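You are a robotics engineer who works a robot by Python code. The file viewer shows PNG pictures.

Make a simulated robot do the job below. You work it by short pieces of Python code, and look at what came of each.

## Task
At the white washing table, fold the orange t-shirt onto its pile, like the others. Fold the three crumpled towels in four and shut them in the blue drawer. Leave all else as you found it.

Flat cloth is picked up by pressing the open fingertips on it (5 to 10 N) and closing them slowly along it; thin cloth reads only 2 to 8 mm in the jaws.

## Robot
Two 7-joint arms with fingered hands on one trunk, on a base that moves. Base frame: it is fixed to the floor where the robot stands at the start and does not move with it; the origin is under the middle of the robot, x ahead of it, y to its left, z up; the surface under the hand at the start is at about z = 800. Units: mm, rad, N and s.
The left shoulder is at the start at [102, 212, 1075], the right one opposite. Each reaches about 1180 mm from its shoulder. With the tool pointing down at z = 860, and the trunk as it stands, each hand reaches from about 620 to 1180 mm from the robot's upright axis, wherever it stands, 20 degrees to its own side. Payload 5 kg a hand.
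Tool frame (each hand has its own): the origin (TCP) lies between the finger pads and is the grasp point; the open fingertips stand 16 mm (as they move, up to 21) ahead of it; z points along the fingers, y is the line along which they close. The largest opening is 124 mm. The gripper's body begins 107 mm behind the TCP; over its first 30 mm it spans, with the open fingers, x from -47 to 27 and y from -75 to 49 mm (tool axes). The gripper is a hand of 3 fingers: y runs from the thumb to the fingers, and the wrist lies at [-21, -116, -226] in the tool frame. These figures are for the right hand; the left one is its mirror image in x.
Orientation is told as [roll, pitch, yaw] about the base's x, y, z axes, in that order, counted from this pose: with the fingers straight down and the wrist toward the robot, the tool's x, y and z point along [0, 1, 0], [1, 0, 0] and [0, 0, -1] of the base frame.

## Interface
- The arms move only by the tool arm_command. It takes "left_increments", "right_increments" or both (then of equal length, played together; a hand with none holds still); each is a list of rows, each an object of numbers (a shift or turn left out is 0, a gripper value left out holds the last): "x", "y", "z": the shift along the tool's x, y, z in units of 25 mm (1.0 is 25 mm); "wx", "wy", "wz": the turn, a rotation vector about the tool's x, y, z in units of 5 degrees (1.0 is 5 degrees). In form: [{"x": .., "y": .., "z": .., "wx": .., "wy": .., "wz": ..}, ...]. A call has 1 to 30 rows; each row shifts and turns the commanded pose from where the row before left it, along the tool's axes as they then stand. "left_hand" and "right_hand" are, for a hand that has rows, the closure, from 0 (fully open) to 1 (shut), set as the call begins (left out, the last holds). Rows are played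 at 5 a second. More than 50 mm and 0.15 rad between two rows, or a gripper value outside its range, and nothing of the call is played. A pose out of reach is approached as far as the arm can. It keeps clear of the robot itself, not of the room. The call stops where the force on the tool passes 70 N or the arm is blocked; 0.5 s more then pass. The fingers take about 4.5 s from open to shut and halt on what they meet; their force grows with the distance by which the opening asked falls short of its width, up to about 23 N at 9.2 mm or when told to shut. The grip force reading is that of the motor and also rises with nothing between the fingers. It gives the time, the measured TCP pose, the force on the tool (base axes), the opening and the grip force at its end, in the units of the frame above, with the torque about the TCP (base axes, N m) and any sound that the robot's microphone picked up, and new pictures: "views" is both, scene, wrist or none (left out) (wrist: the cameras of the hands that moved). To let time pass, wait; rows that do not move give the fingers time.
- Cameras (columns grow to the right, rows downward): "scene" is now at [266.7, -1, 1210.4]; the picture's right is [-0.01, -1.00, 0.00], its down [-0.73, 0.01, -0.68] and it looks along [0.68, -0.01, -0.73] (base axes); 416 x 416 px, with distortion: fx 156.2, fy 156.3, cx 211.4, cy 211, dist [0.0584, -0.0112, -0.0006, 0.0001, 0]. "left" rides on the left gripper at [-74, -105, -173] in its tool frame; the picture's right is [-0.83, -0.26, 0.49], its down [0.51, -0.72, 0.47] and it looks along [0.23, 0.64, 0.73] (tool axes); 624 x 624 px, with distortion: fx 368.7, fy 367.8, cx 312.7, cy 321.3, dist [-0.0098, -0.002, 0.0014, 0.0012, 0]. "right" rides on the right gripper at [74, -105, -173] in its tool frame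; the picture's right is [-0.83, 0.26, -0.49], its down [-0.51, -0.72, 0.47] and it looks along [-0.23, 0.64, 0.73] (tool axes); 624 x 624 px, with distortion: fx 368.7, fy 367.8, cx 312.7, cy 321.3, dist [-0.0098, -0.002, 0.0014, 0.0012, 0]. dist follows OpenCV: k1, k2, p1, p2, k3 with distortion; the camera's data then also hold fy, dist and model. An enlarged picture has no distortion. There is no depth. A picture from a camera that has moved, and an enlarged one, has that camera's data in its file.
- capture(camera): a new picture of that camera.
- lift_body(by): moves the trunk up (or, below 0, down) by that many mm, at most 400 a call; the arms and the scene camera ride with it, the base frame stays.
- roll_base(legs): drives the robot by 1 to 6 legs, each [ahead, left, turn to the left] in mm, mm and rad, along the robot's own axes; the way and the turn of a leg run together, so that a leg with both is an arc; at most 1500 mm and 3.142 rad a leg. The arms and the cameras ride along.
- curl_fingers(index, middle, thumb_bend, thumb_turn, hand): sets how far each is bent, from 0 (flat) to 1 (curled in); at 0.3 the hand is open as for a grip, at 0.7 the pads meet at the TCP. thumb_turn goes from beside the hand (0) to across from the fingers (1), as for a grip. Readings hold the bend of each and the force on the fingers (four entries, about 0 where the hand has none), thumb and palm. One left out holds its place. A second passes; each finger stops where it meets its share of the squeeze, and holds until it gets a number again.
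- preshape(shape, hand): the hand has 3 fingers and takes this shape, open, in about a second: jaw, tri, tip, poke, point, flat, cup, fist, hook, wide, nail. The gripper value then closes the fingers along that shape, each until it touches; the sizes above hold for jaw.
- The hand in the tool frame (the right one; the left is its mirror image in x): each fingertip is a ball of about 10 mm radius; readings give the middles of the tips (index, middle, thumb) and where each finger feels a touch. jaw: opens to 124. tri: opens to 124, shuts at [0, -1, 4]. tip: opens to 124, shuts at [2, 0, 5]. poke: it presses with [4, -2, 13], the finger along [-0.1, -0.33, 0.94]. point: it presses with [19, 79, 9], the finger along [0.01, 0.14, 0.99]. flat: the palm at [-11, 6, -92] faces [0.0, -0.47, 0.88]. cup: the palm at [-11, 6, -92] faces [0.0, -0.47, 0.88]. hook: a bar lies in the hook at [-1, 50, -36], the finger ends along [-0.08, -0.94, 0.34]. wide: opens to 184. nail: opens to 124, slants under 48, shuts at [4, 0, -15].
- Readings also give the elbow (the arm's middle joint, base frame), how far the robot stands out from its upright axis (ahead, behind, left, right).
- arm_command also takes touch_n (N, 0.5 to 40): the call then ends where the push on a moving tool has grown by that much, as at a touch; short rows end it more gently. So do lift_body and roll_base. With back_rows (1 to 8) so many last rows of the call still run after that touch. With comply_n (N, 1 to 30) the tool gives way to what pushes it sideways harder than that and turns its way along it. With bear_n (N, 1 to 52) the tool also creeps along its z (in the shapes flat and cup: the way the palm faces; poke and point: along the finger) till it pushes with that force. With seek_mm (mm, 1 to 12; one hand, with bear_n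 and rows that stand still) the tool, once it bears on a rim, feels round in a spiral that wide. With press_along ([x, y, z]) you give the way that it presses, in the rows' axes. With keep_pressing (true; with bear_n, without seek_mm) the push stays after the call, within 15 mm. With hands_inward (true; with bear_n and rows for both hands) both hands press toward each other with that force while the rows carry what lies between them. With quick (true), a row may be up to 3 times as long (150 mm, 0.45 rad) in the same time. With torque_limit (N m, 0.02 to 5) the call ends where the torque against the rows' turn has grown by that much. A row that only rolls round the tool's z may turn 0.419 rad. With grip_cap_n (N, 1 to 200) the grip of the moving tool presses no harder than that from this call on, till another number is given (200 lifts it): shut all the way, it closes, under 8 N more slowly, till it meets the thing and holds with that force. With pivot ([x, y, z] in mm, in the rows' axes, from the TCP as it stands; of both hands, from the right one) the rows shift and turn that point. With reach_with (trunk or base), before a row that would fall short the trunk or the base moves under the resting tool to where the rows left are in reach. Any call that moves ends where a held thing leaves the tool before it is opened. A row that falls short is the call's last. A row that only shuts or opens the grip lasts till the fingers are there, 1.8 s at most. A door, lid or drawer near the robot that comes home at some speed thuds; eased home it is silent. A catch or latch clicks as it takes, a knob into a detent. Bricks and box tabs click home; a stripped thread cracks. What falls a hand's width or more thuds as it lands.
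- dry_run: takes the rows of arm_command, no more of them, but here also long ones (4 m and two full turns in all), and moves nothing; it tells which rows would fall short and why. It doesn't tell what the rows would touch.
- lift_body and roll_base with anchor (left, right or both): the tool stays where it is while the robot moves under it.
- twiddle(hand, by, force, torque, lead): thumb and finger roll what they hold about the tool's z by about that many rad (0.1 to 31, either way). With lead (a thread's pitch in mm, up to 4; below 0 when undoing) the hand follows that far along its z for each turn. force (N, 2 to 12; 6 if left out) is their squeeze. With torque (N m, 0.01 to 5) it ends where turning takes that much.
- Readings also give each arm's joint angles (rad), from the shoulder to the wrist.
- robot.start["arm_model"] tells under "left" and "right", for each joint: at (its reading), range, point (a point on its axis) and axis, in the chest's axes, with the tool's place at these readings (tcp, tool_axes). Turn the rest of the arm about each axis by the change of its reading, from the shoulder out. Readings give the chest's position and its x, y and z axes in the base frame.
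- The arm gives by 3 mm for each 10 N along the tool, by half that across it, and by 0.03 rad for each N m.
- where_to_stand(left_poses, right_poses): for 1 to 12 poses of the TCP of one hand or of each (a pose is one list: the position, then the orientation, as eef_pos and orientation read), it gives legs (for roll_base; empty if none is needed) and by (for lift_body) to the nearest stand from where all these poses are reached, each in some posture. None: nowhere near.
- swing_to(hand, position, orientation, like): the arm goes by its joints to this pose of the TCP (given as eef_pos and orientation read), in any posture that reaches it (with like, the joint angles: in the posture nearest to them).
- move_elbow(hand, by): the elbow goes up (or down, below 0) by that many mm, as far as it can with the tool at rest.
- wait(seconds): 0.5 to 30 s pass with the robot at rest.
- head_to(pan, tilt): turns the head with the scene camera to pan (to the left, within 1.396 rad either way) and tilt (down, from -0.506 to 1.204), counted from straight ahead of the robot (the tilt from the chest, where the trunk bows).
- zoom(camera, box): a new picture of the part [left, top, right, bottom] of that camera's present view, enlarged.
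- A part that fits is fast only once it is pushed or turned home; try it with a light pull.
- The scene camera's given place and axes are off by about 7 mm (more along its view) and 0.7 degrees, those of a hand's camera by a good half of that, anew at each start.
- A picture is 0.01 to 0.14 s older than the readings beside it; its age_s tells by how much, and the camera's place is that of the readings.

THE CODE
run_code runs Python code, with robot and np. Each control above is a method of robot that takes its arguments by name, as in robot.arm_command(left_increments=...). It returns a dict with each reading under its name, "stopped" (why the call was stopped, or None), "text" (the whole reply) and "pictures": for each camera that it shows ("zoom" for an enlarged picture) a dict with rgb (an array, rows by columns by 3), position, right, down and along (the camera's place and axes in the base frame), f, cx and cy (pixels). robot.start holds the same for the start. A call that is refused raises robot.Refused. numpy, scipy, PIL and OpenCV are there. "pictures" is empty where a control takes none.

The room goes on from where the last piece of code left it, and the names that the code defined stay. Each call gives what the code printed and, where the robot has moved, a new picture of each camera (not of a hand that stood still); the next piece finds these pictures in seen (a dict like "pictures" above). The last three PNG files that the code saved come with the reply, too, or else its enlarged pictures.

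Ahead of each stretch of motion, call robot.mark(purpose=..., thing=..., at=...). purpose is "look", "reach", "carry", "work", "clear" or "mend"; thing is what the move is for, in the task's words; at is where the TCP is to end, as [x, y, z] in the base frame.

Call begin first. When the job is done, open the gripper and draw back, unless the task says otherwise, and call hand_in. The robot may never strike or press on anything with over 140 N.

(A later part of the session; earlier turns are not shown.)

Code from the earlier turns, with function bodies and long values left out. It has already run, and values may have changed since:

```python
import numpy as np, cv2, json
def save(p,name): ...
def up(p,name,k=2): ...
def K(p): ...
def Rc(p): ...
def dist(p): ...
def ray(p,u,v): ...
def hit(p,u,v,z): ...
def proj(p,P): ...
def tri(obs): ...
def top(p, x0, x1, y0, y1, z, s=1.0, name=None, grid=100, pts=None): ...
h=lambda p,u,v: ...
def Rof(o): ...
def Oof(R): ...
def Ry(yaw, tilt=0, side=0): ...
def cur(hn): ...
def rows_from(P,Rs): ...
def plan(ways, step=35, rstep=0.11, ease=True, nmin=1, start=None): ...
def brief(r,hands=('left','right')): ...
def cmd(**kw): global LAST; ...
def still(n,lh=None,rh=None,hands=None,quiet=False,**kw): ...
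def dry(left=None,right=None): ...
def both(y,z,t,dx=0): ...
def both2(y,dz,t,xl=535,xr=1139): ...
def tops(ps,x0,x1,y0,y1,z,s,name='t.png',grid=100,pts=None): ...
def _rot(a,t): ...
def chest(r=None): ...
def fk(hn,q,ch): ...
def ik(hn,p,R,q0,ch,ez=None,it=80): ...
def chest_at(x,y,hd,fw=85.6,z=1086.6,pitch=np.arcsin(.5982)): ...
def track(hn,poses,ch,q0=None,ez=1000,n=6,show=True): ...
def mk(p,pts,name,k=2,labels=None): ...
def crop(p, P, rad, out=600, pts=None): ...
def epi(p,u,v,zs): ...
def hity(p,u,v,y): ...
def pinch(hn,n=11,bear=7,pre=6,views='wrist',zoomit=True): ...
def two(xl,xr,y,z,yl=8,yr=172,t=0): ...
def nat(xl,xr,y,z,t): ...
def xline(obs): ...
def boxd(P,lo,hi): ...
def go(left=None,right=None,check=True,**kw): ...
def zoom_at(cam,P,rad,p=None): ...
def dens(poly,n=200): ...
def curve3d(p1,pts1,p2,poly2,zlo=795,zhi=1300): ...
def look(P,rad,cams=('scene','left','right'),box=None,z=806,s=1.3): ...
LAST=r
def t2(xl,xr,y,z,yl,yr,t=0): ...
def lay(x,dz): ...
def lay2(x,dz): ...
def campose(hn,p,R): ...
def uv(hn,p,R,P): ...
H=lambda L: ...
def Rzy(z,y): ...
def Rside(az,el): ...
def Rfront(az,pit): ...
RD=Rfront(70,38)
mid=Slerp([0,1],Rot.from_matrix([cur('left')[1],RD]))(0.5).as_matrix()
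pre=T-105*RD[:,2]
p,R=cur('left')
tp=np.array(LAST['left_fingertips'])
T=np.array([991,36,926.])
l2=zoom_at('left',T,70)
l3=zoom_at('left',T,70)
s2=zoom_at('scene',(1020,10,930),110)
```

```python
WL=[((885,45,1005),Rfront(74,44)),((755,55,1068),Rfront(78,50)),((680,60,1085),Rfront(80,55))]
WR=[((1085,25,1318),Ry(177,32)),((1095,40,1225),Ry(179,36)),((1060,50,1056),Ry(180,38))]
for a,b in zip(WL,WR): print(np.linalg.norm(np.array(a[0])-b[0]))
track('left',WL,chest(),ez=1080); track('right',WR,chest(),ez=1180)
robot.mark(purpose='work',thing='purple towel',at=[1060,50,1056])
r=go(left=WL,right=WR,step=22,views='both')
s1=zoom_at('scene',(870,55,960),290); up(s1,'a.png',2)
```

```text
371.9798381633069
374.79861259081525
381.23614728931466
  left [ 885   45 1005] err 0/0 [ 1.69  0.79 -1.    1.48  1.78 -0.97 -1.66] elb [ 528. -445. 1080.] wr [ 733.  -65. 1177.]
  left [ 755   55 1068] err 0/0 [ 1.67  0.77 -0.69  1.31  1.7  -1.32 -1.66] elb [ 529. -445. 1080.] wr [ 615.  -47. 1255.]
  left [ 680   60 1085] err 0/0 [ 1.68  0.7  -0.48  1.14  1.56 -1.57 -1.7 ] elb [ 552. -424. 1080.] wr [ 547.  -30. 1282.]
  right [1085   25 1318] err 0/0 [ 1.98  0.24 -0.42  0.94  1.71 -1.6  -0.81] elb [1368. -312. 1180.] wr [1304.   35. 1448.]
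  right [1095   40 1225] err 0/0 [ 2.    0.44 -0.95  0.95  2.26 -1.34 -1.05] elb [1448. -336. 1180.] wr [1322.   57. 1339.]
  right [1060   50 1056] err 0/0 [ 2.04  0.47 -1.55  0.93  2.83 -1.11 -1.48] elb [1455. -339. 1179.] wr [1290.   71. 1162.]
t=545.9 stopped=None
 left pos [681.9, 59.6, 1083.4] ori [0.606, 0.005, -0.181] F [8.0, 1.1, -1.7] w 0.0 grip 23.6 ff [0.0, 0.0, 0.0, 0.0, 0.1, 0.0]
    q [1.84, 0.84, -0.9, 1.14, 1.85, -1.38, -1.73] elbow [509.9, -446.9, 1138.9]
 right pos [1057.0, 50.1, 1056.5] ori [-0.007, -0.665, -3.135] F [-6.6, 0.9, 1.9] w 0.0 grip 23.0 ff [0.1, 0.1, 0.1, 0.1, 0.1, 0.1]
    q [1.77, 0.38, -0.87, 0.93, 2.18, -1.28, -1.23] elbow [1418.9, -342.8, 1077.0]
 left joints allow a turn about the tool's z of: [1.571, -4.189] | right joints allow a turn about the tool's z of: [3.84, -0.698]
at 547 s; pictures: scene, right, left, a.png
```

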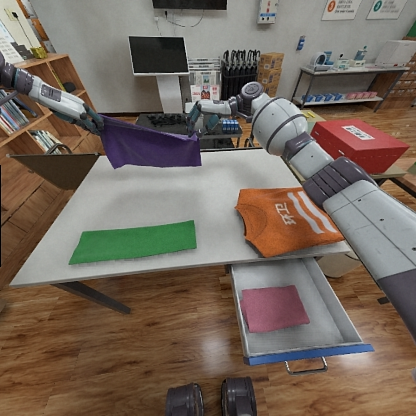

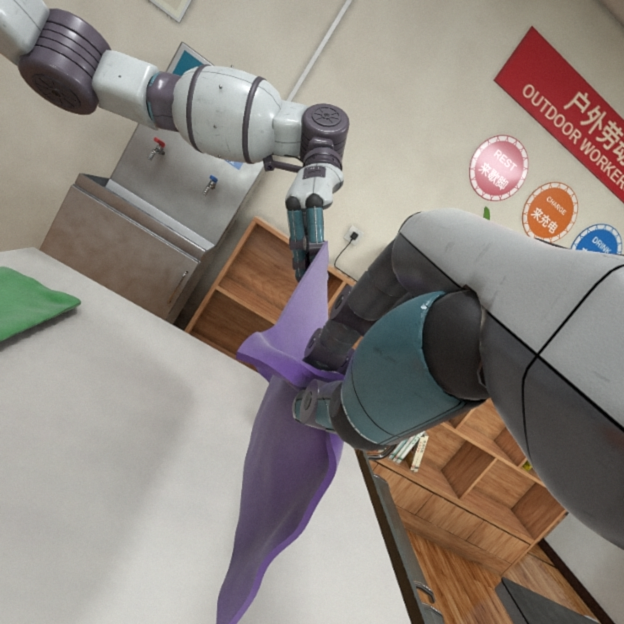

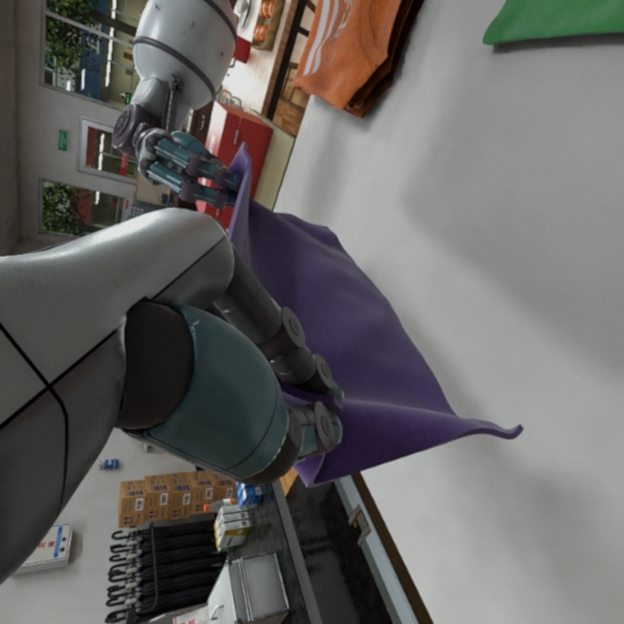

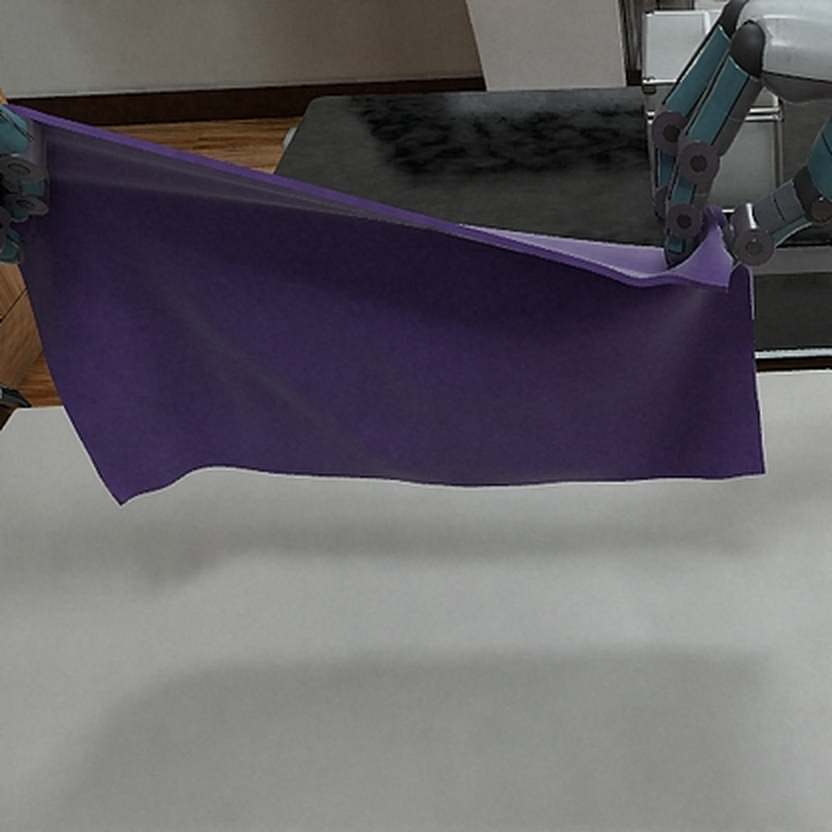

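```python
r=go(left=[((686,60,1083),Rfront(80,55))],right=[((1053,50,1056),Ry(180,38))],nmin=2,views='both')
s1=zoom_at('scene',(865,60,970),300); up(s1,'a.png',2)
l1=robot.capture(camera='left')['pictures']['left']; up(l1,'b.png',2)
r1=robot.capture(camera='right')['pictures']['right']; up(r1,'c.png',2)
```

```text
t=547.8 stopped=None
 left pos [684.6, 60.5, 1084.0] ori [0.611, 0.002, -0.171] F [4.5, 1.4, -1.1] w 0.0 grip 23.3 ff [0.0, 0.0, 0.0, 0.0, 0.0, 0.0]
    q [1.84, 0.84, -0.89, 1.15, 1.85, -1.37, -1.72] elbow [510.0, -447.0, 1138.2]
 right pos [1055.4, 50.4, 1055.6] ori [0.007, -0.66, 3.14] F [-3.6, 0.8, 1.3] w 0.0 grip 22.7 ff [0.0, 0.0, 0.0, 0.0, 0.0, 0.0]
    q [1.77, 0.37, -0.87, 0.93, 2.18, -1.29, -1.23] elbow [1417.1, -342.1, 1078.1]
 left joints allow a turn about the tool's z of: [1.571, -4.189] | right joints allow a turn about the tool's z of: [3.84, -0.698]
at 548 s; pictures: scene, a.png, b.png, c.png
```

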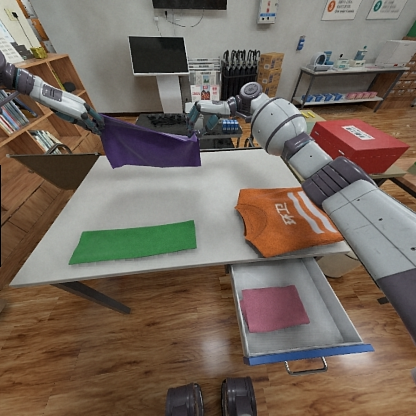

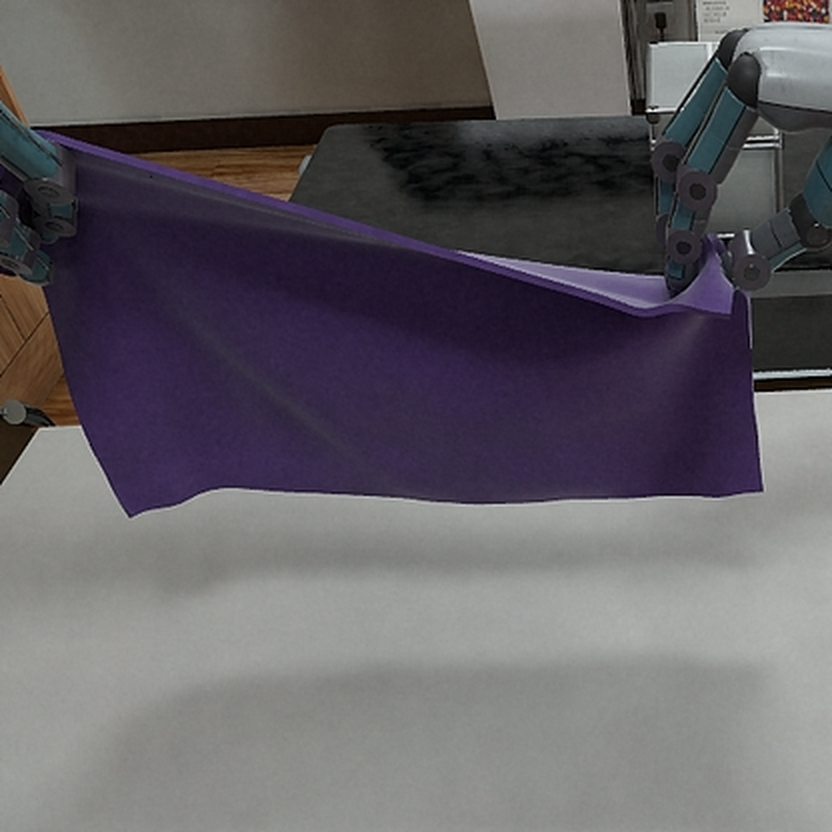

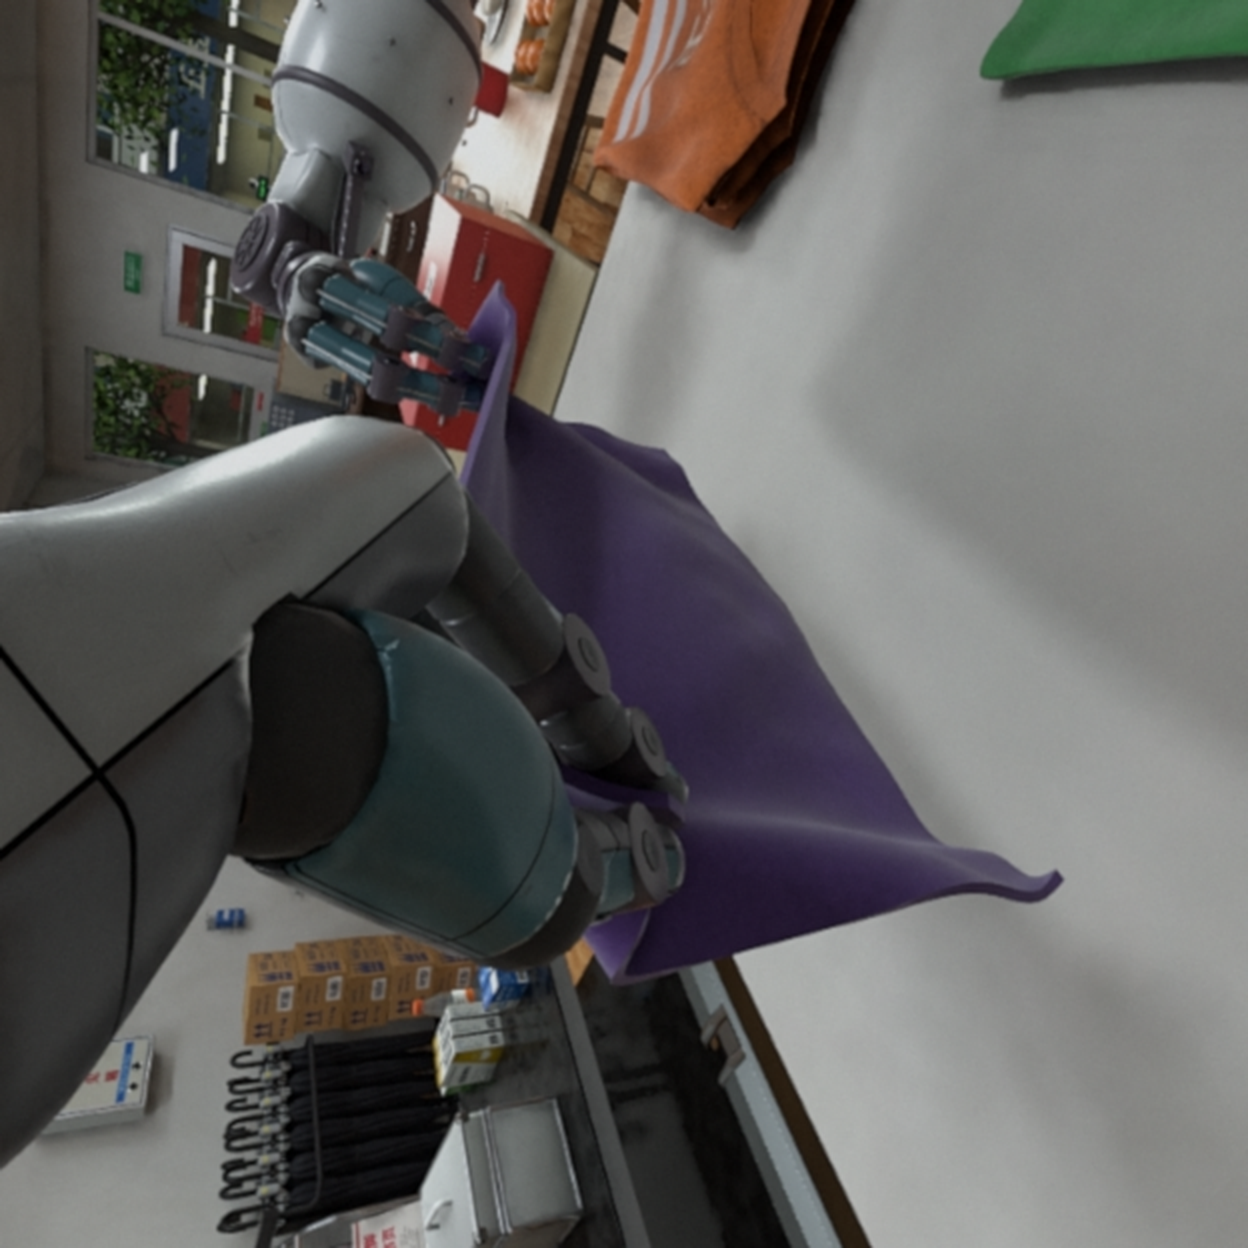

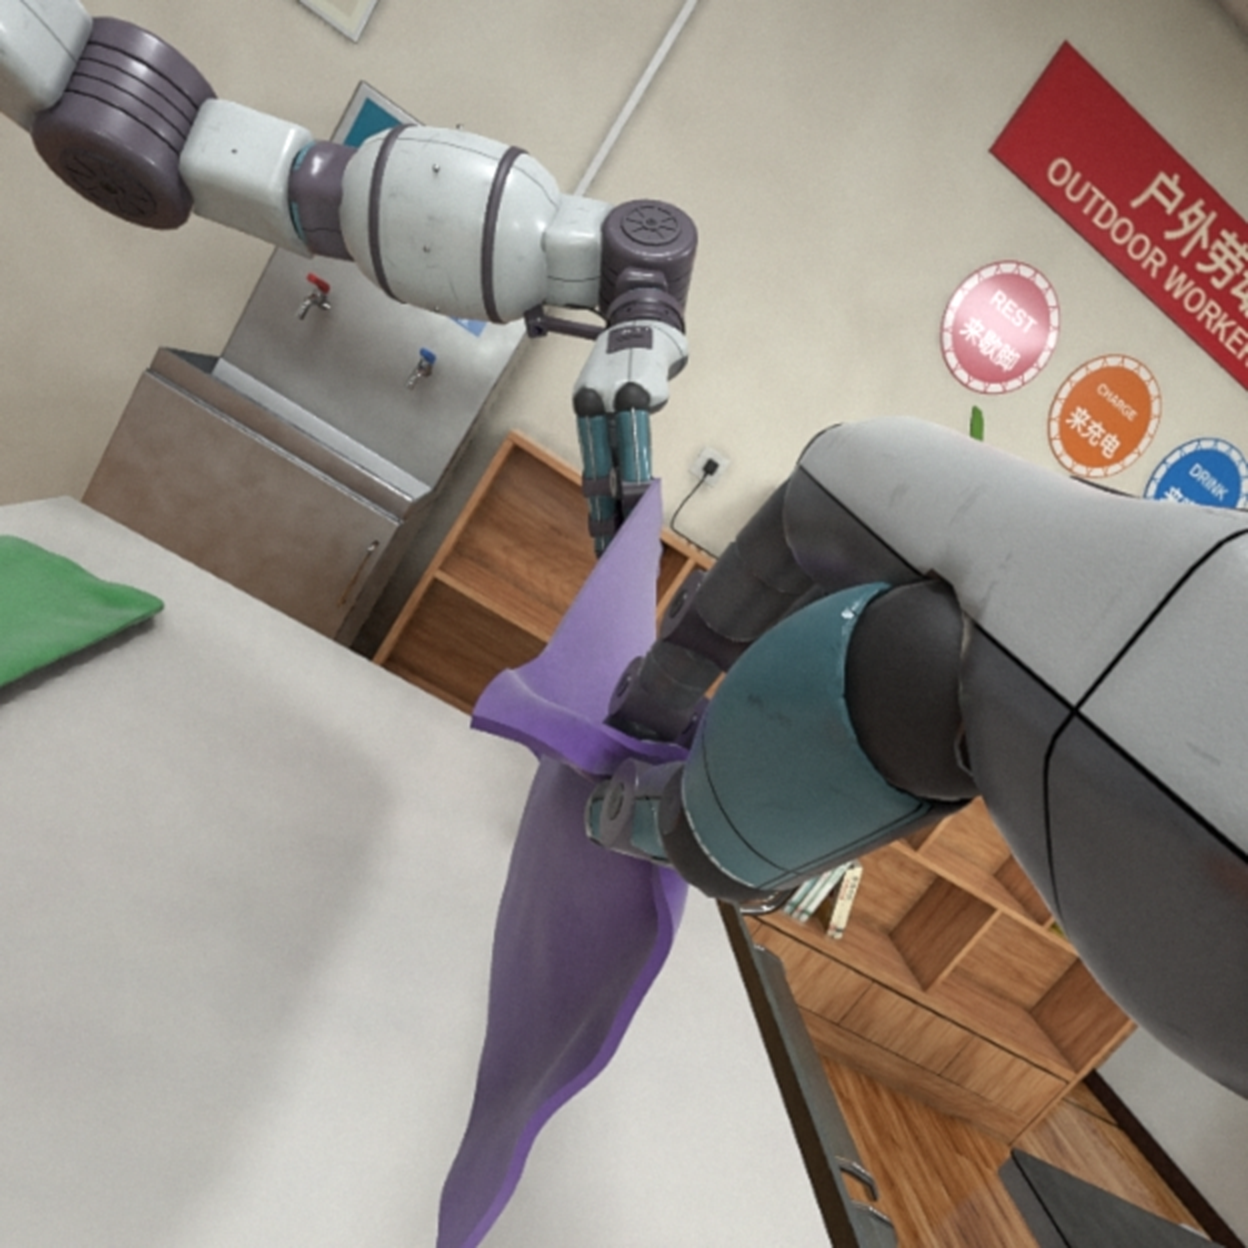

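```python
print('C',tri([h(s1,130,516),h(l1,1060,878)]),'B',tri([h(s1,763,490),h(l1,665,450)]),'A',tri([h(s1,731,315),h(l1,499,283),h(r1,472,724)]))
WL=[((690,45,1020),Rfront(76,56)),((691,-20,945),Rfront(68,58)),((691,-100,880),Rfront(60,60)),((691,-150,852),Rfront(55,60)),((691,-172,843),Rfront(52,60))]
WR=[((1050,45,995),Ry(180,37)),((1050,-12,922),Ry(180,36)),((1050,-85,862),Ry(180,35)),((1050,-130,836),Ry(180,35)),((1050,-150,828),Ry(180,35))]
track('left',WL,chest(),ez=1100); track('right',WR,chest(),ez=1080); dry(left=WL,right=WR)
```

```text
C (array([655.89965533,  76.32997779, 894.81540876]), array([1.6, 1.6])) B (array([1081.55850402,   79.8919981 ,  888.36445497]), array([0.4, 0.4])) A (array([1067.97670267,   -3.3976659 , 1054.53147586]), array([3.1, 2. , 1.9]))
  left [ 690   45 1020] err 0/0 [ 1.72  0.83 -0.83  1.17  1.84 -1.38 -1.8 ] elb [ 509. -457. 1100.] wr [ 551.  -32. 1219.]
  left [691 -20 945] err 0/0 [ 1.68  0.97 -1.02  1.31  2.03 -1.32 -1.94] elb [ 469. -504. 1100.] wr [ 546.  -71. 1148.]
  left [ 691 -100  880] err 0/0 [ 1.62  1.09 -1.13  1.46  2.13 -1.29 -2.07] elb [ 438. -554. 1100.] wr [ 544. -124. 1086.]
  left [ 691 -150  852] err 0/0 [ 1.55  1.16 -1.15  1.55  2.16 -1.28 -2.16] elb [ 422. -585. 1100.] wr [ 542. -161. 1058.]
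  left [ 691 -172  843] err 0/0 [ 1.53  1.18 -1.14  1.59  2.17 -1.29 -2.2 ] elb [ 416. -597. 1100.] wr [ 542. -175. 1049.]
  right [1050   45  995] err 0/0 [ 1.78  0.42 -1.11  0.94  2.37 -1.18 -1.35] elb [1435. -347. 1080.] wr [1278.   66. 1105.]
  right [1050  -12  922] err 0/0 [ 1.79  0.56 -1.38  1.17  2.59 -0.98 -1.46] elb [1493. -374. 1080.] wr [1276.    9. 1036.]
  right [1050  -85  862] err 0/0 [ 1.78  0.67 -1.55  1.4   2.69 -0.8  -1.56] elb [1540. -404. 1080.] wr [1274.  -64.  980.]
  right [1050 -130  836] err 0/0 [ 1.77  0.73 -1.62  1.52  2.74 -0.71 -1.62] elb [1562. -421. 1080.] wr [1274. -109.  954.]
  right [1050 -150  828] err 0/0 [ 1.77  0.76 -1.64  1.57  2.75 -0.67 -1.64] elb [1572. -428. 1080.] wr [1274. -129.  946.]
every row is in reach
left fingertips at the last pose, as now bent (base frame): [[693.0, -178.0, 835.0], [706.0, -161.0, 847.0], [685.0, -163.0, 840.0]]
right fingertips at the last pose, as now bent (base frame): [[1039.0, -157.0, 830.0], [1043.0, -133.0, 827.0], [1055.0, -150.0, 820.0]]
at 548 s; pictures: scene
```

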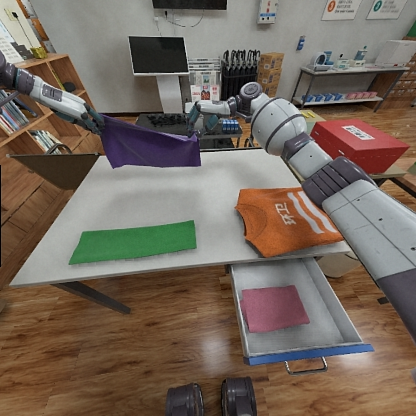

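```python
WL=[((675,55,1000),Rfront(76,56)),((669,-8,930),Rfront(68,58)),((668,-85,874),Rfront(60,60)),((668,-135,850),Rfront(55,60)),((668,-166,842),Rfront(52,60))]
WR=[((1035,48,975),Ry(180,33)),((1028,-8,908),Ry(180,30)),((1027,-72,858),Ry(180,27)),((1027,-115,834),Ry(180,26)),((1027,-143,826),Ry(180,26))]
robot.mark(purpose='work',thing='purple towel',at=[1027,-143,826])
r=go(left=WL[:3],right=WR[:3],step=22)
if r['right_elbow'][2]<1000:
    LAST=robot.move_elbow(hand='right',by=100); brief(LAST,('right',))
r=go(left=WL[3:],right=WR[3:],step=16,views='both')
ps=look((850,-60,810),280,box=(580,1120,-240,110),z=804,s=1.5)
```

```text
t=551.5 stopped=None
 left pos [670.2, -85.4, 874.5] ori [0.529, -0.005, -0.52] F [0.3, 1.5, -0.2] w 0.0 grip 23.0 ff [0.0, 0.1, 0.0, 0.0, 0.1, 0.0]
    q [1.48, 1.02, -0.9, 1.37, 2.03, -1.4, -2.08] elbow [452.1, -547.0, 1062.9]
 right pos [1027.9, -71.4, 857.9] ori [-0.003, -0.473, 3.136] F [0.6, 0.3, 0.2] w 0.0 grip 23.0 ff [0.0, 0.0, 0.0, 0.0, 0.1, 0.1]
    q [1.5, 0.53, -1.02, 1.38, 1.99, -1.02, -1.13] elbow [1486.9, -414.9, 979.9]
 left joints allow a turn about the tool's z of: [1.396, -1.396] | right joints allow a turn about the tool's z of: [0.698, -2.094]
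t=552.9 stopped=None
 right pos [1026.9, -71.4, 859.1] ori [-0.003, -0.473, 3.136] F [0.5, 0.0, 0.7] w 0.0 grip 23.0 ff [0.0, 0.1, 0.0, 0.1, 0.0, 0.0]
    q [1.8, 0.61, -1.52, 1.38, 2.45, -0.79, -1.35] elbow [1513.9, -385.0, 1086.1]
t=555.2 stopped=None
 left pos [668.1, -165.0, 842.1] ori [0.52, 0.002, -0.665] F [0.3, 1.6, -0.2] w 0.0 grip 22.9 ff [0.0, 0.1, 0.0, 0.0, 0.1, 0.0]
    q [1.37, 1.14, -0.91, 1.53, 2.09, -1.4, -2.2] elbow [423.9, -600.0, 1069.2]
 right pos [1027.7, -142.5, 825.4] ori [-0.002, -0.452, -3.139] F [0.7, 0.1, 0.4] w 0.0 grip 23.6 ff [0.0, 0.0, 0.0, 0.1, 0.0, 0.0]
    q [1.78, 0.7, -1.6, 1.58, 2.4, -0.66, -1.31] elbow [1550.0, -410.1, 1082.0]
 left joints allow a turn about the tool's z of: [1.222, -1.745] | right joints allow a turn about the tool's z of: [1.047, -2.269]
at 556 s; pictures: scene, right, left, z1.png, t.png
```

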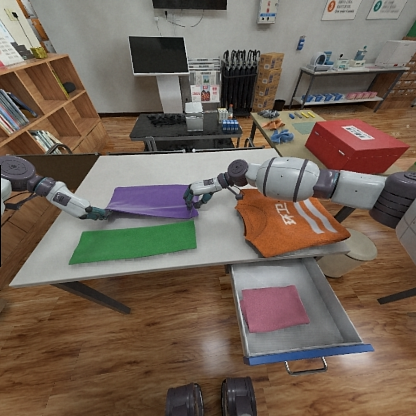

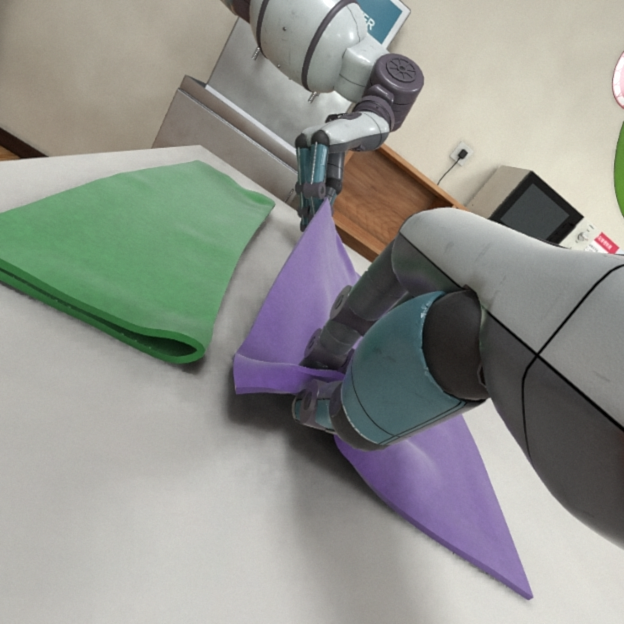

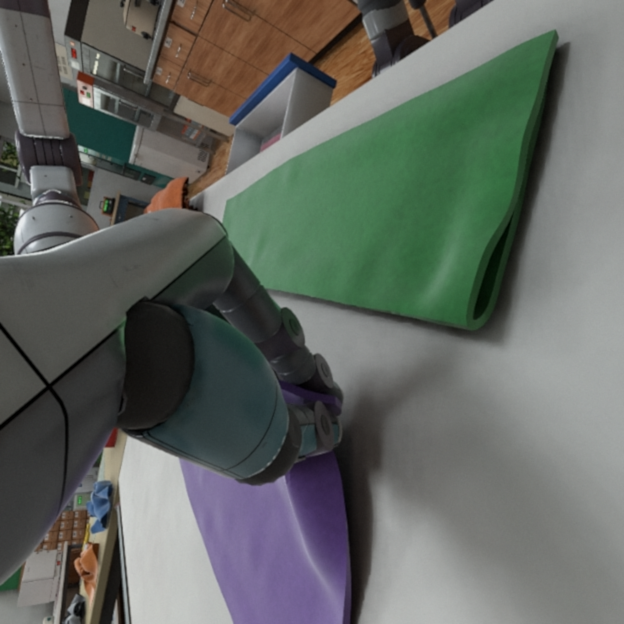

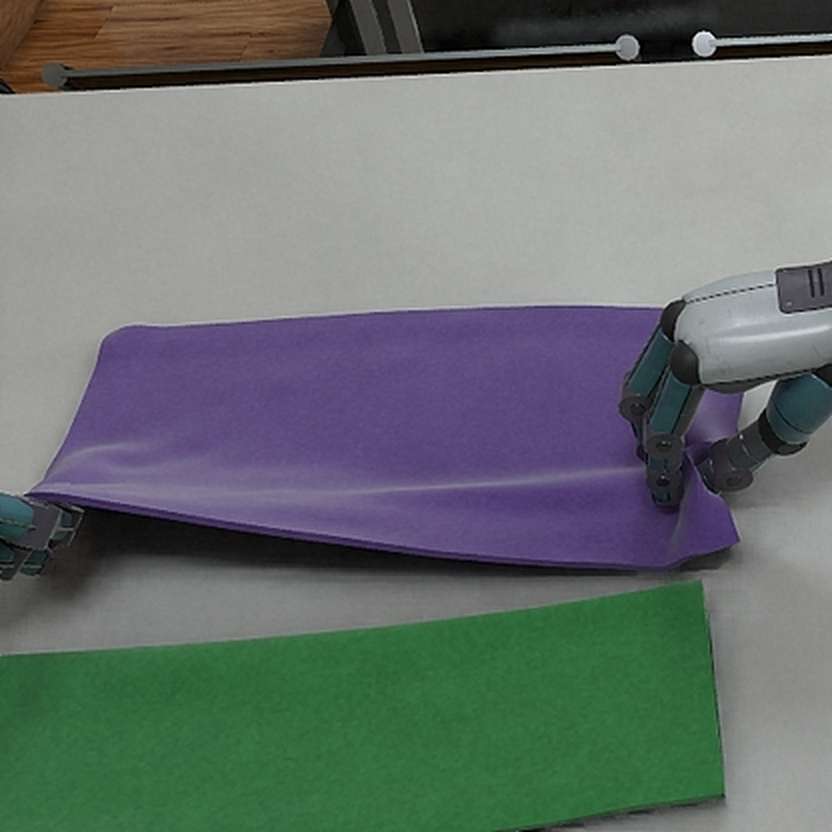

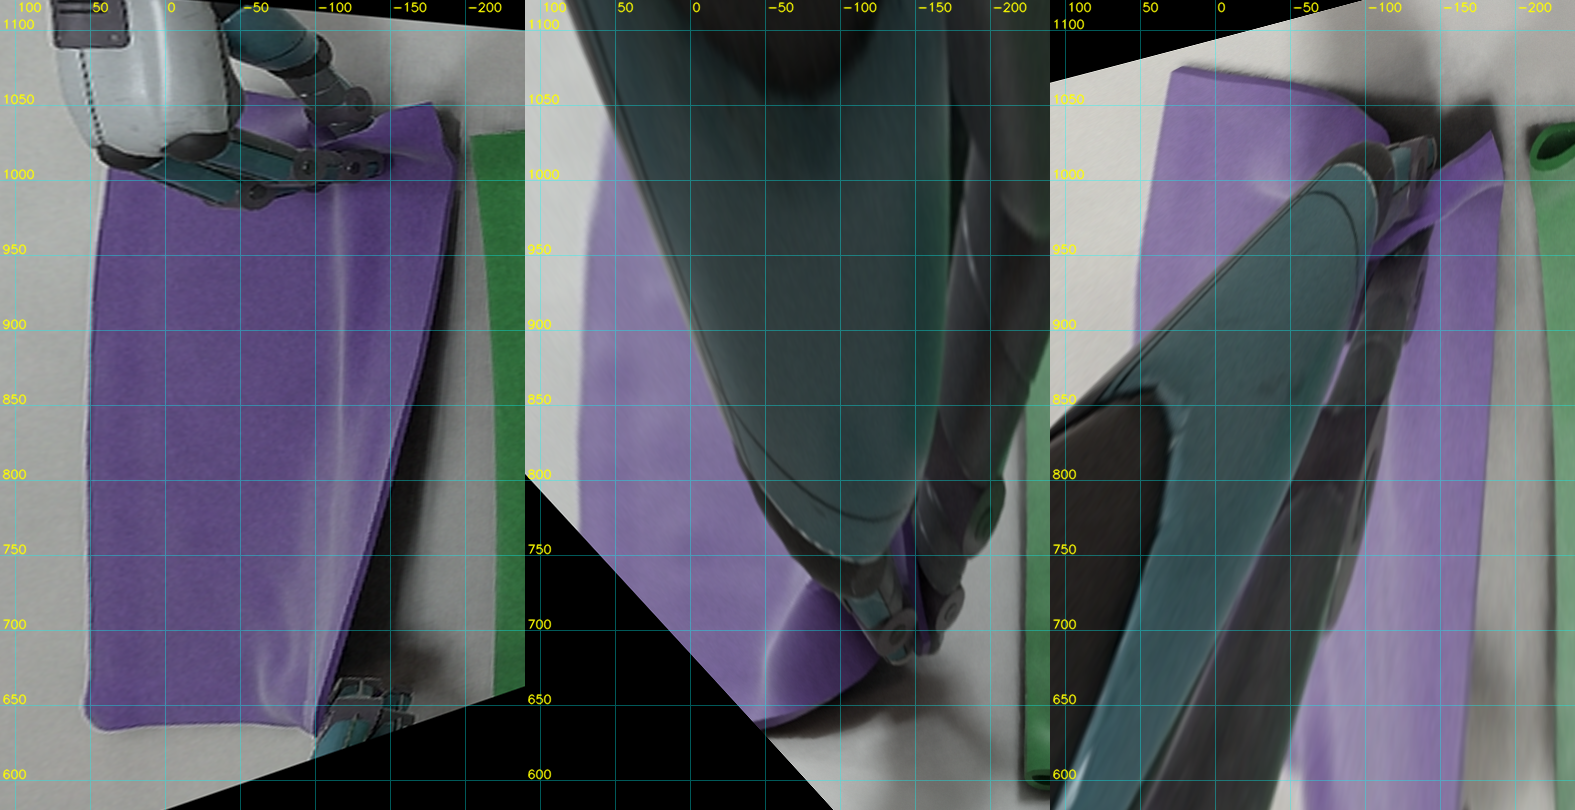

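```python
robot.mark(purpose='clear',thing='purple towel',at=[600,-175,870])
r=go(left=[((655,-170,843),Rfront(52,60))],lh=0.58,nmin=5,quiet=True)
r=go(left=[((612,-180,846),Rfront(52,60)),((590,-182,872),Rfront(52,62))],step=16,quiet=True)
r=go(right=[((1036,-142,837),Ry(180,26))],rh=0.58,nmin=5,quiet=True)
robot.mark(purpose='reach',thing='purple towel',at=[1030,-75,860])
r=go(left=[((600,-150,910),Ry(10,5)),((655,-75,875),Ry(88))],right=[((1056,-135,880),Ry(165,20)),((1032,-80,870),Ry(88))],step=25,rstep=0.14,views='both')
ps=look((850,-60,810),280,box=(580,1120,-240,110),z=804,s=1.5)
```

```text
t=565.9 stopped=None
 left pos [655.8, -75.4, 875.2] ori [0.001, 0.0, 1.532] F [-0.7, 0.5, 0.0] w 52.1 grip 0.2 ff [0.0, 0.0, 0.0, 0.0, 0.0, 0.1]
    q [1.55, 1.15, -1.09, 1.77, 1.0, -1.04, 0.62] elbow [424.2, -582.1, 1098.7]
 right pos [1032.3, -80.3, 869.6] ori [0.0, 0.0, 1.534] F [0.1, -0.7, -0.2] w 51.9 grip 0.1 ff [0.0, 0.0, 0.0, 0.0, 0.0, 0.1]
    q [1.61, 0.44, -1.19, 1.78, 0.56, -1.57, 1.18] elbow [1443.0, -378.9, 1006.0]
 left joints allow a turn about the tool's z of: [3.316, -2.443] | right joints allow a turn about the tool's z of: [1.92, -3.84]
at 566 s; pictures: scene, right, left, z1.png, t.png
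```

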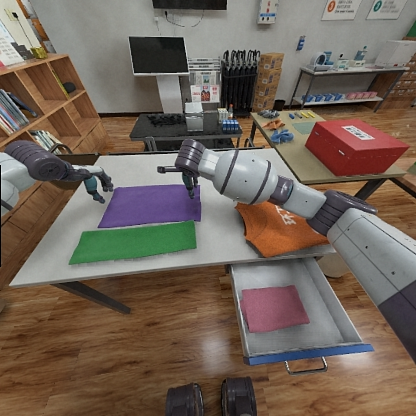

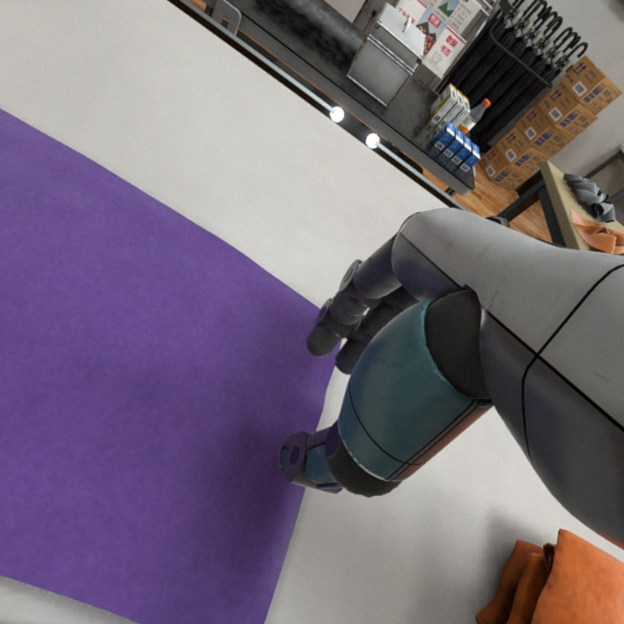

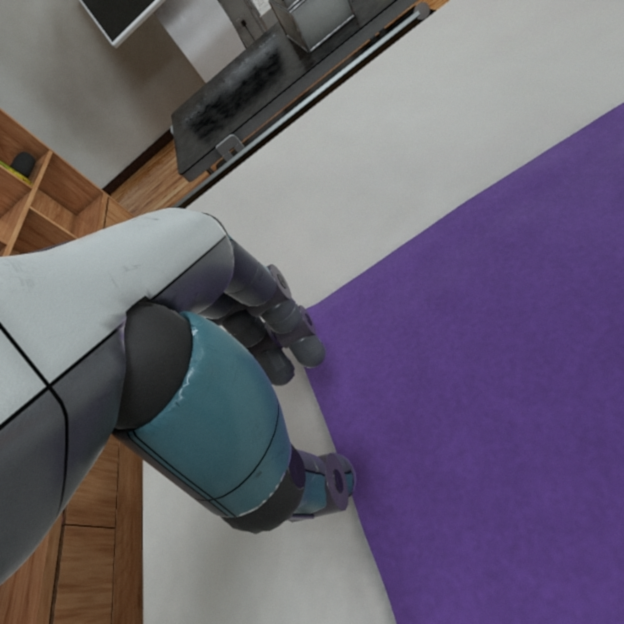

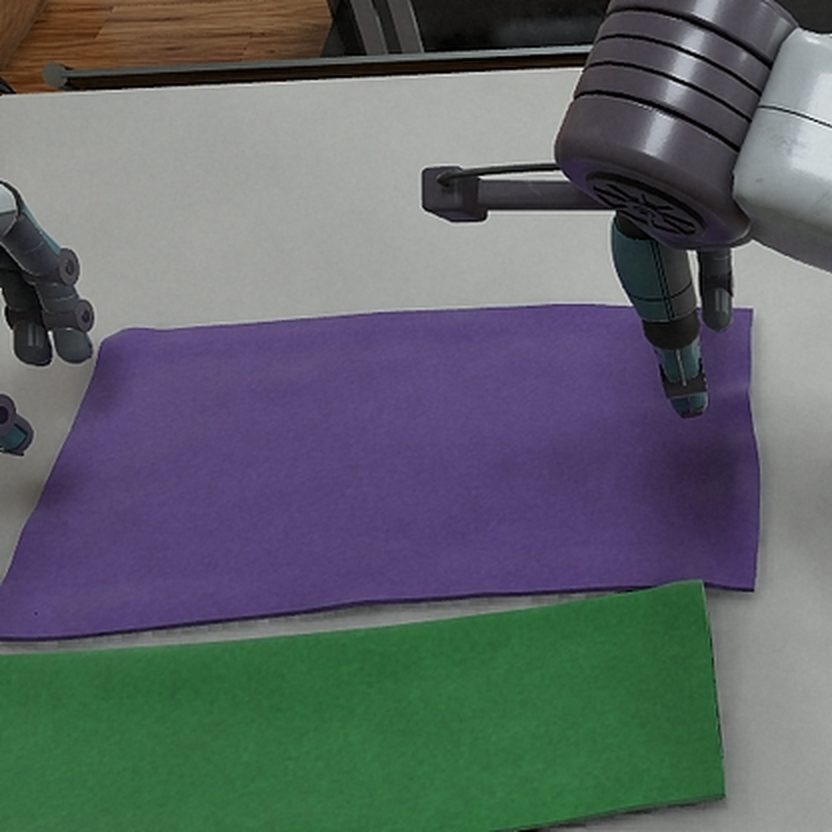

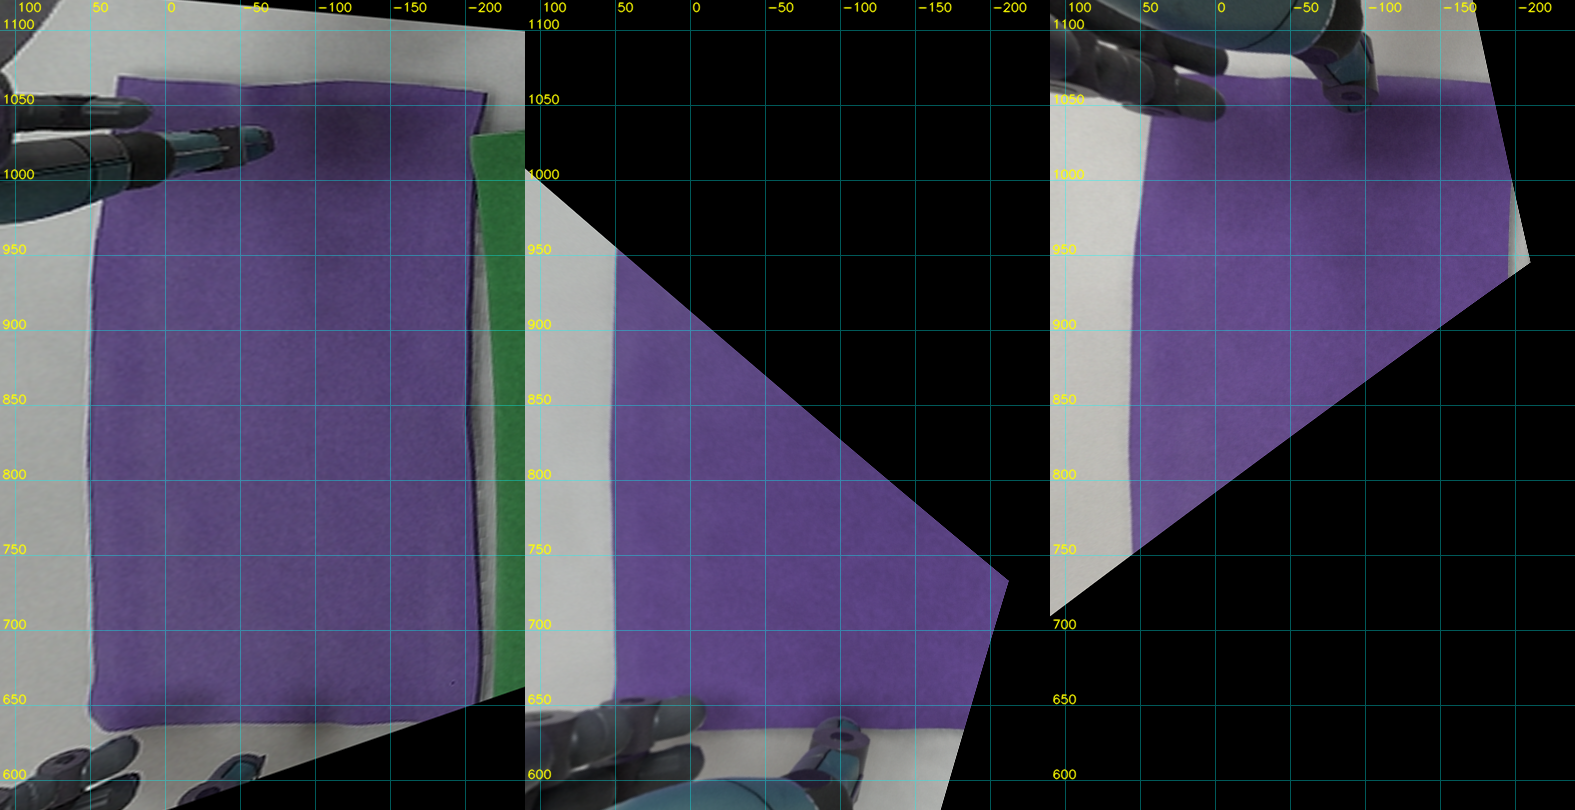

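```python
robot.mark(purpose='reach',thing='purple towel',at=[1034,-80,815])
r=go(left=[((668,-79,825),Ry(90))],right=[((1034,-80,819),Ry(88))],step=16)
if r['right_elbow'][2]<965:
    LAST=robot.move_elbow(hand='right',by=110); brief(LAST,('right',))
r=pinch(('left','right'))
s1=zoom_at('scene',(850,-70,810),280); up(s1,'a.png',2)
```

```text
t=567.6 stopped=None
 left pos [668.0, -79.5, 823.8] ori [0.0, 0.004, 1.567] F [-0.5, 0.3, 0.4] w 52.1 grip 0.1 ff [0.0, 0.0, 0.0, 0.1, 0.0, 0.0]
    q [1.49, 1.12, -1.12, 1.77, 0.9, -1.0, 0.72] elbow [430.0, -579.1, 1081.0]
 right pos [1034.0, -80.1, 818.6] ori [0.0, 0.0, 1.534] F [-0.1, -0.6, -0.2] w 51.9 grip 0.0 ff [0.0, 0.0, 0.0, 0.0, 0.1, 0.0]
    q [1.55, 0.44, -1.21, 1.75, 0.5, -1.51, 1.18] elbow [1443.9, -392.0, 982.0]
 left joints allow a turn about the tool's z of: [3.316, -2.443] | right joints allow a turn about the tool's z of: [1.92, -3.84]
t=569.0 stopped=None
 left pos [668.1, -79.1, 820.0] ori [0.002, -0.002, 1.574] F [0.7, 0.5, 8.1] w 52.3 grip 0.0 ff [0.0, 0.0, 0.1, 0.0, 0.0, 0.1]
    q [1.48, 1.12, -1.12, 1.76, 0.89, -1.0, 0.73] elbow [430.9, -579.1, 1078.9]
 right pos [1033.8, -80.1, 814.9] ori [0.002, -0.002, 1.534] F [-0.1, -0.8, 5.9] w 52.5 grip 0.0 ff [0.0, 0.1, 0.0, 0.0, 0.0, 0.0]
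    q [1.54, 0.44, -1.21, 1.75, 0.5, -1.5, 1.18] elbow [1443.1, -393.0, 978.9]
 left joints allow a turn about the tool's z of: [3.316, -2.443] | right joints allow a turn about the tool's z of: [1.92, -3.84]
t=574.1 stopped=None
 left pos [668.7, -79.9, 820.5] ori [0.0, 0.004, 1.576] F [0.6, 1.3, 5.8] w 0.0 grip 23.0 ff [0.0, 0.1, 0.1, 0.0, 0.1, 0.0]
    q [1.48, 1.12, -1.12, 1.76, 0.89, -1.0, 0.73] elbow [431.0, -578.9, 1078.0]
 right pos [1033.5, -80.2, 815.7] ori [0.004, -0.002, 1.534] F [0.2, 0.1, 7.3] w 0.0 grip 23.1 ff [0.1, 0.0, 0.0, 0.0, 0.1, 0.1]
    q [1.54, 0.44, -1.21, 1.75, 0.5, -1.5, 1.18] elbow [1443.1, -394.0, 979.0]
 left joints allow a turn about the tool's z of: [3.316, -2.443] | right joints allow a turn about the tool's z of: [1.92, -3.84]
at 574 s; pictures: scene, right, left, p_left.png, p_right.png, a.png
```

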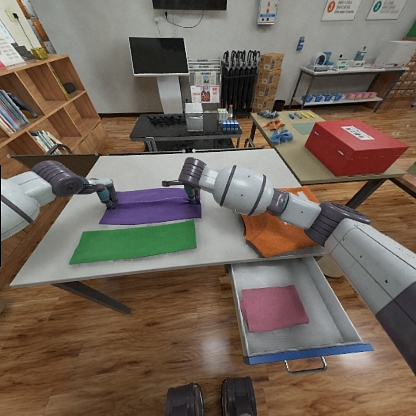

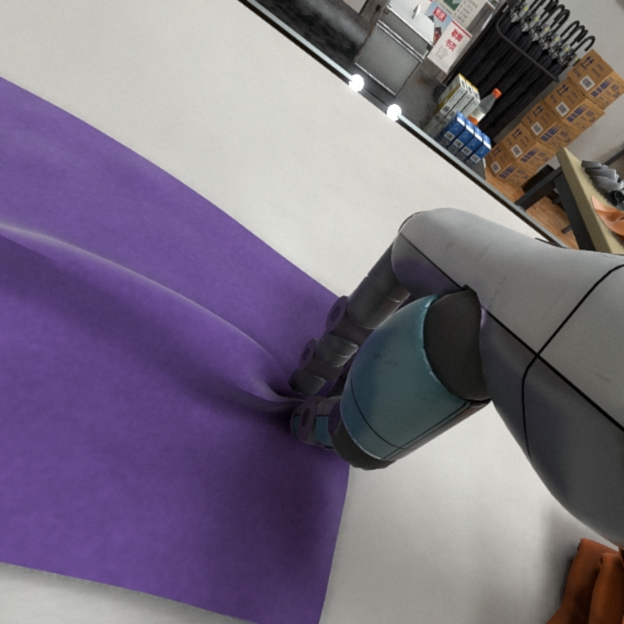

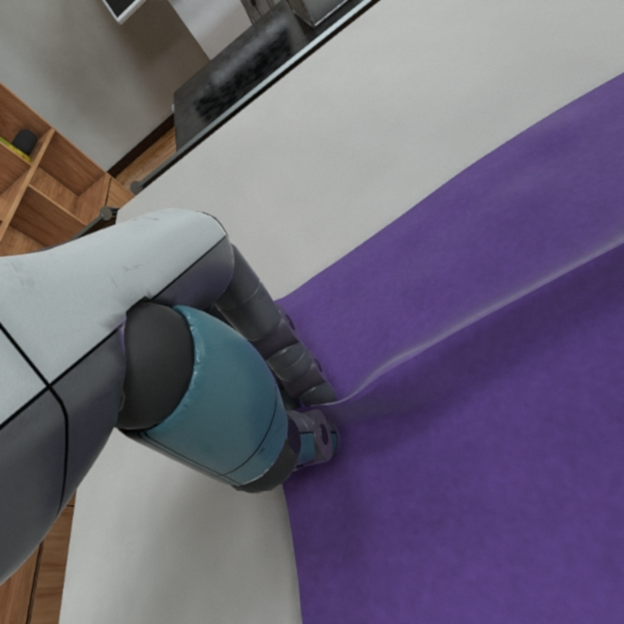

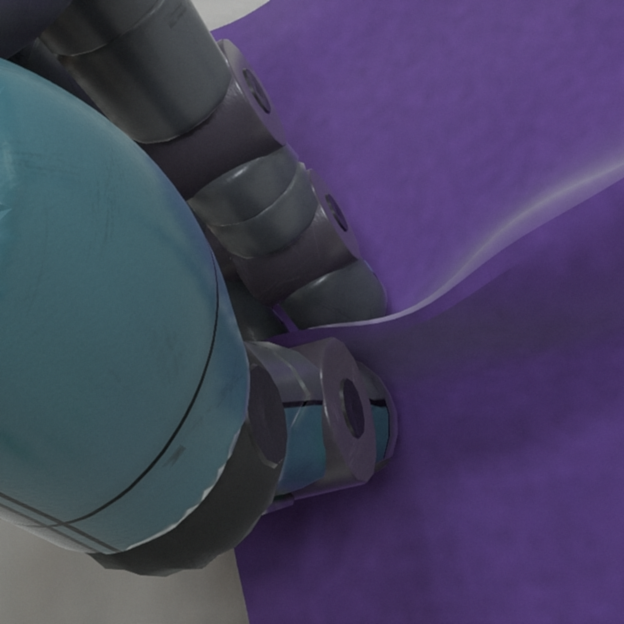

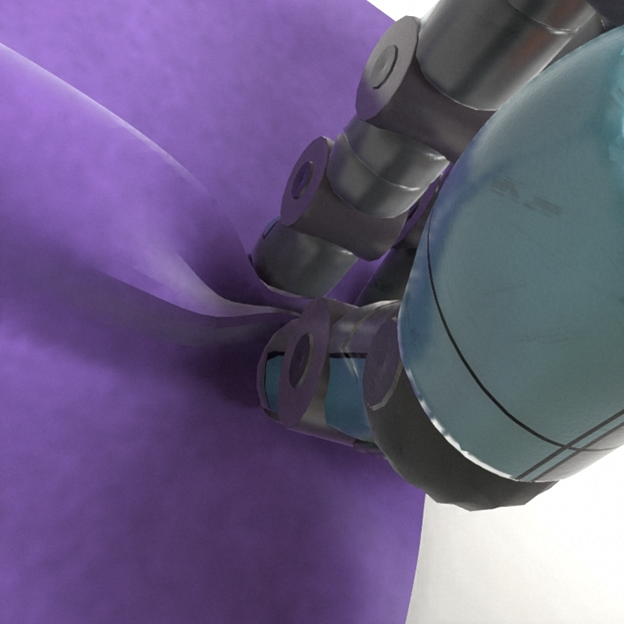

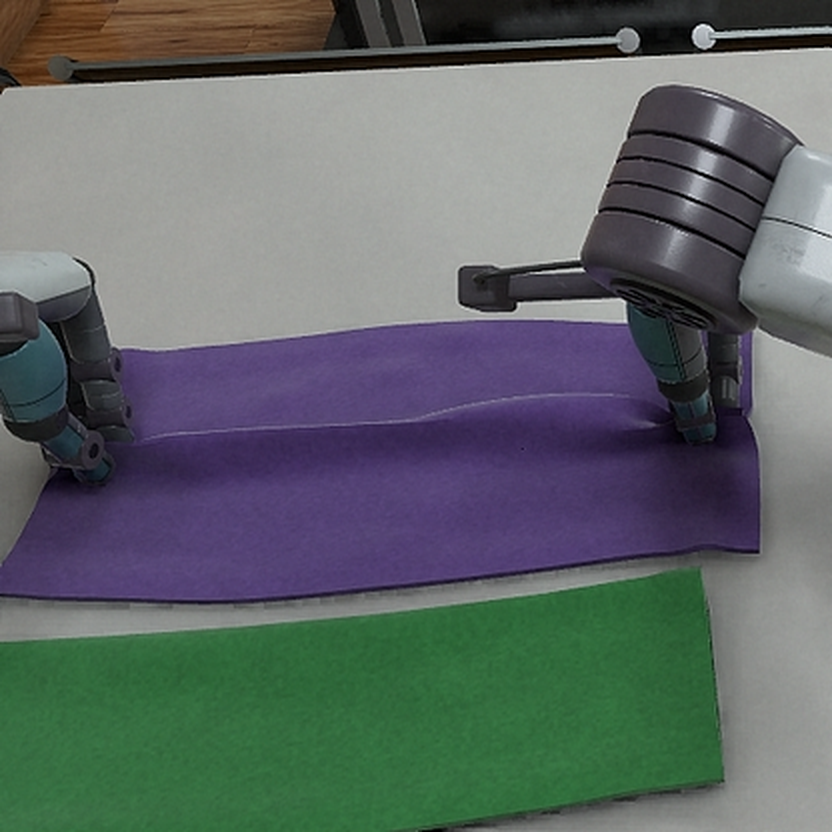

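```python
xl,xr,y0=715,1082,-178
robot.mark(purpose='work',thing='purple towel',at=[xr,y0+116,829])
r=go(left=[((668,-80,880),Ry(90)),((685,-115,960),Ry(90,-4)),((xl,y0-16,966),Ry(90,-12))],right=[((1034,-80,875),Ry(89)),((1052,-115,955),Ry(90,-4)),((xr,y0-16,961),Ry(90,-12))],step=24,views='both')
s1=zoom_at('scene',(898,-194,890),280); up(s1,'a.png',2)
```

```text
t=577.0 stopped=None
 left pos [713.4, -194.1, 961.2] ori [0.004, 0.206, 1.567] F [-0.3, 0.4, 0.2] w 0.0 grip 22.8 ff [0.1, 0.1, 0.0, 0.0, 0.0, 0.0]
    q [1.65, 1.21, -1.04, 2.04, 1.18, -1.43, 0.78] elbow [411.1, -595.0, 1132.9]
 right pos [1081.9, -192.8, 956.7] ori [0.0, 0.213, 1.573] F [-0.5, -0.7, -0.7] w 0.0 grip 23.4 ff [0.0, 0.0, 0.1, 0.0, 0.0, 0.1]
    q [1.69, 0.57, -1.09, 2.02, 0.93, -1.8, 1.21] elbow [1500.0, -387.8, 1051.9]
 left joints allow a turn about the tool's z of: [3.491, -2.443] | right joints allow a turn about the tool's z of: [2.269, -4.014]
at 578 s; pictures: scene, right, left, a.png
```

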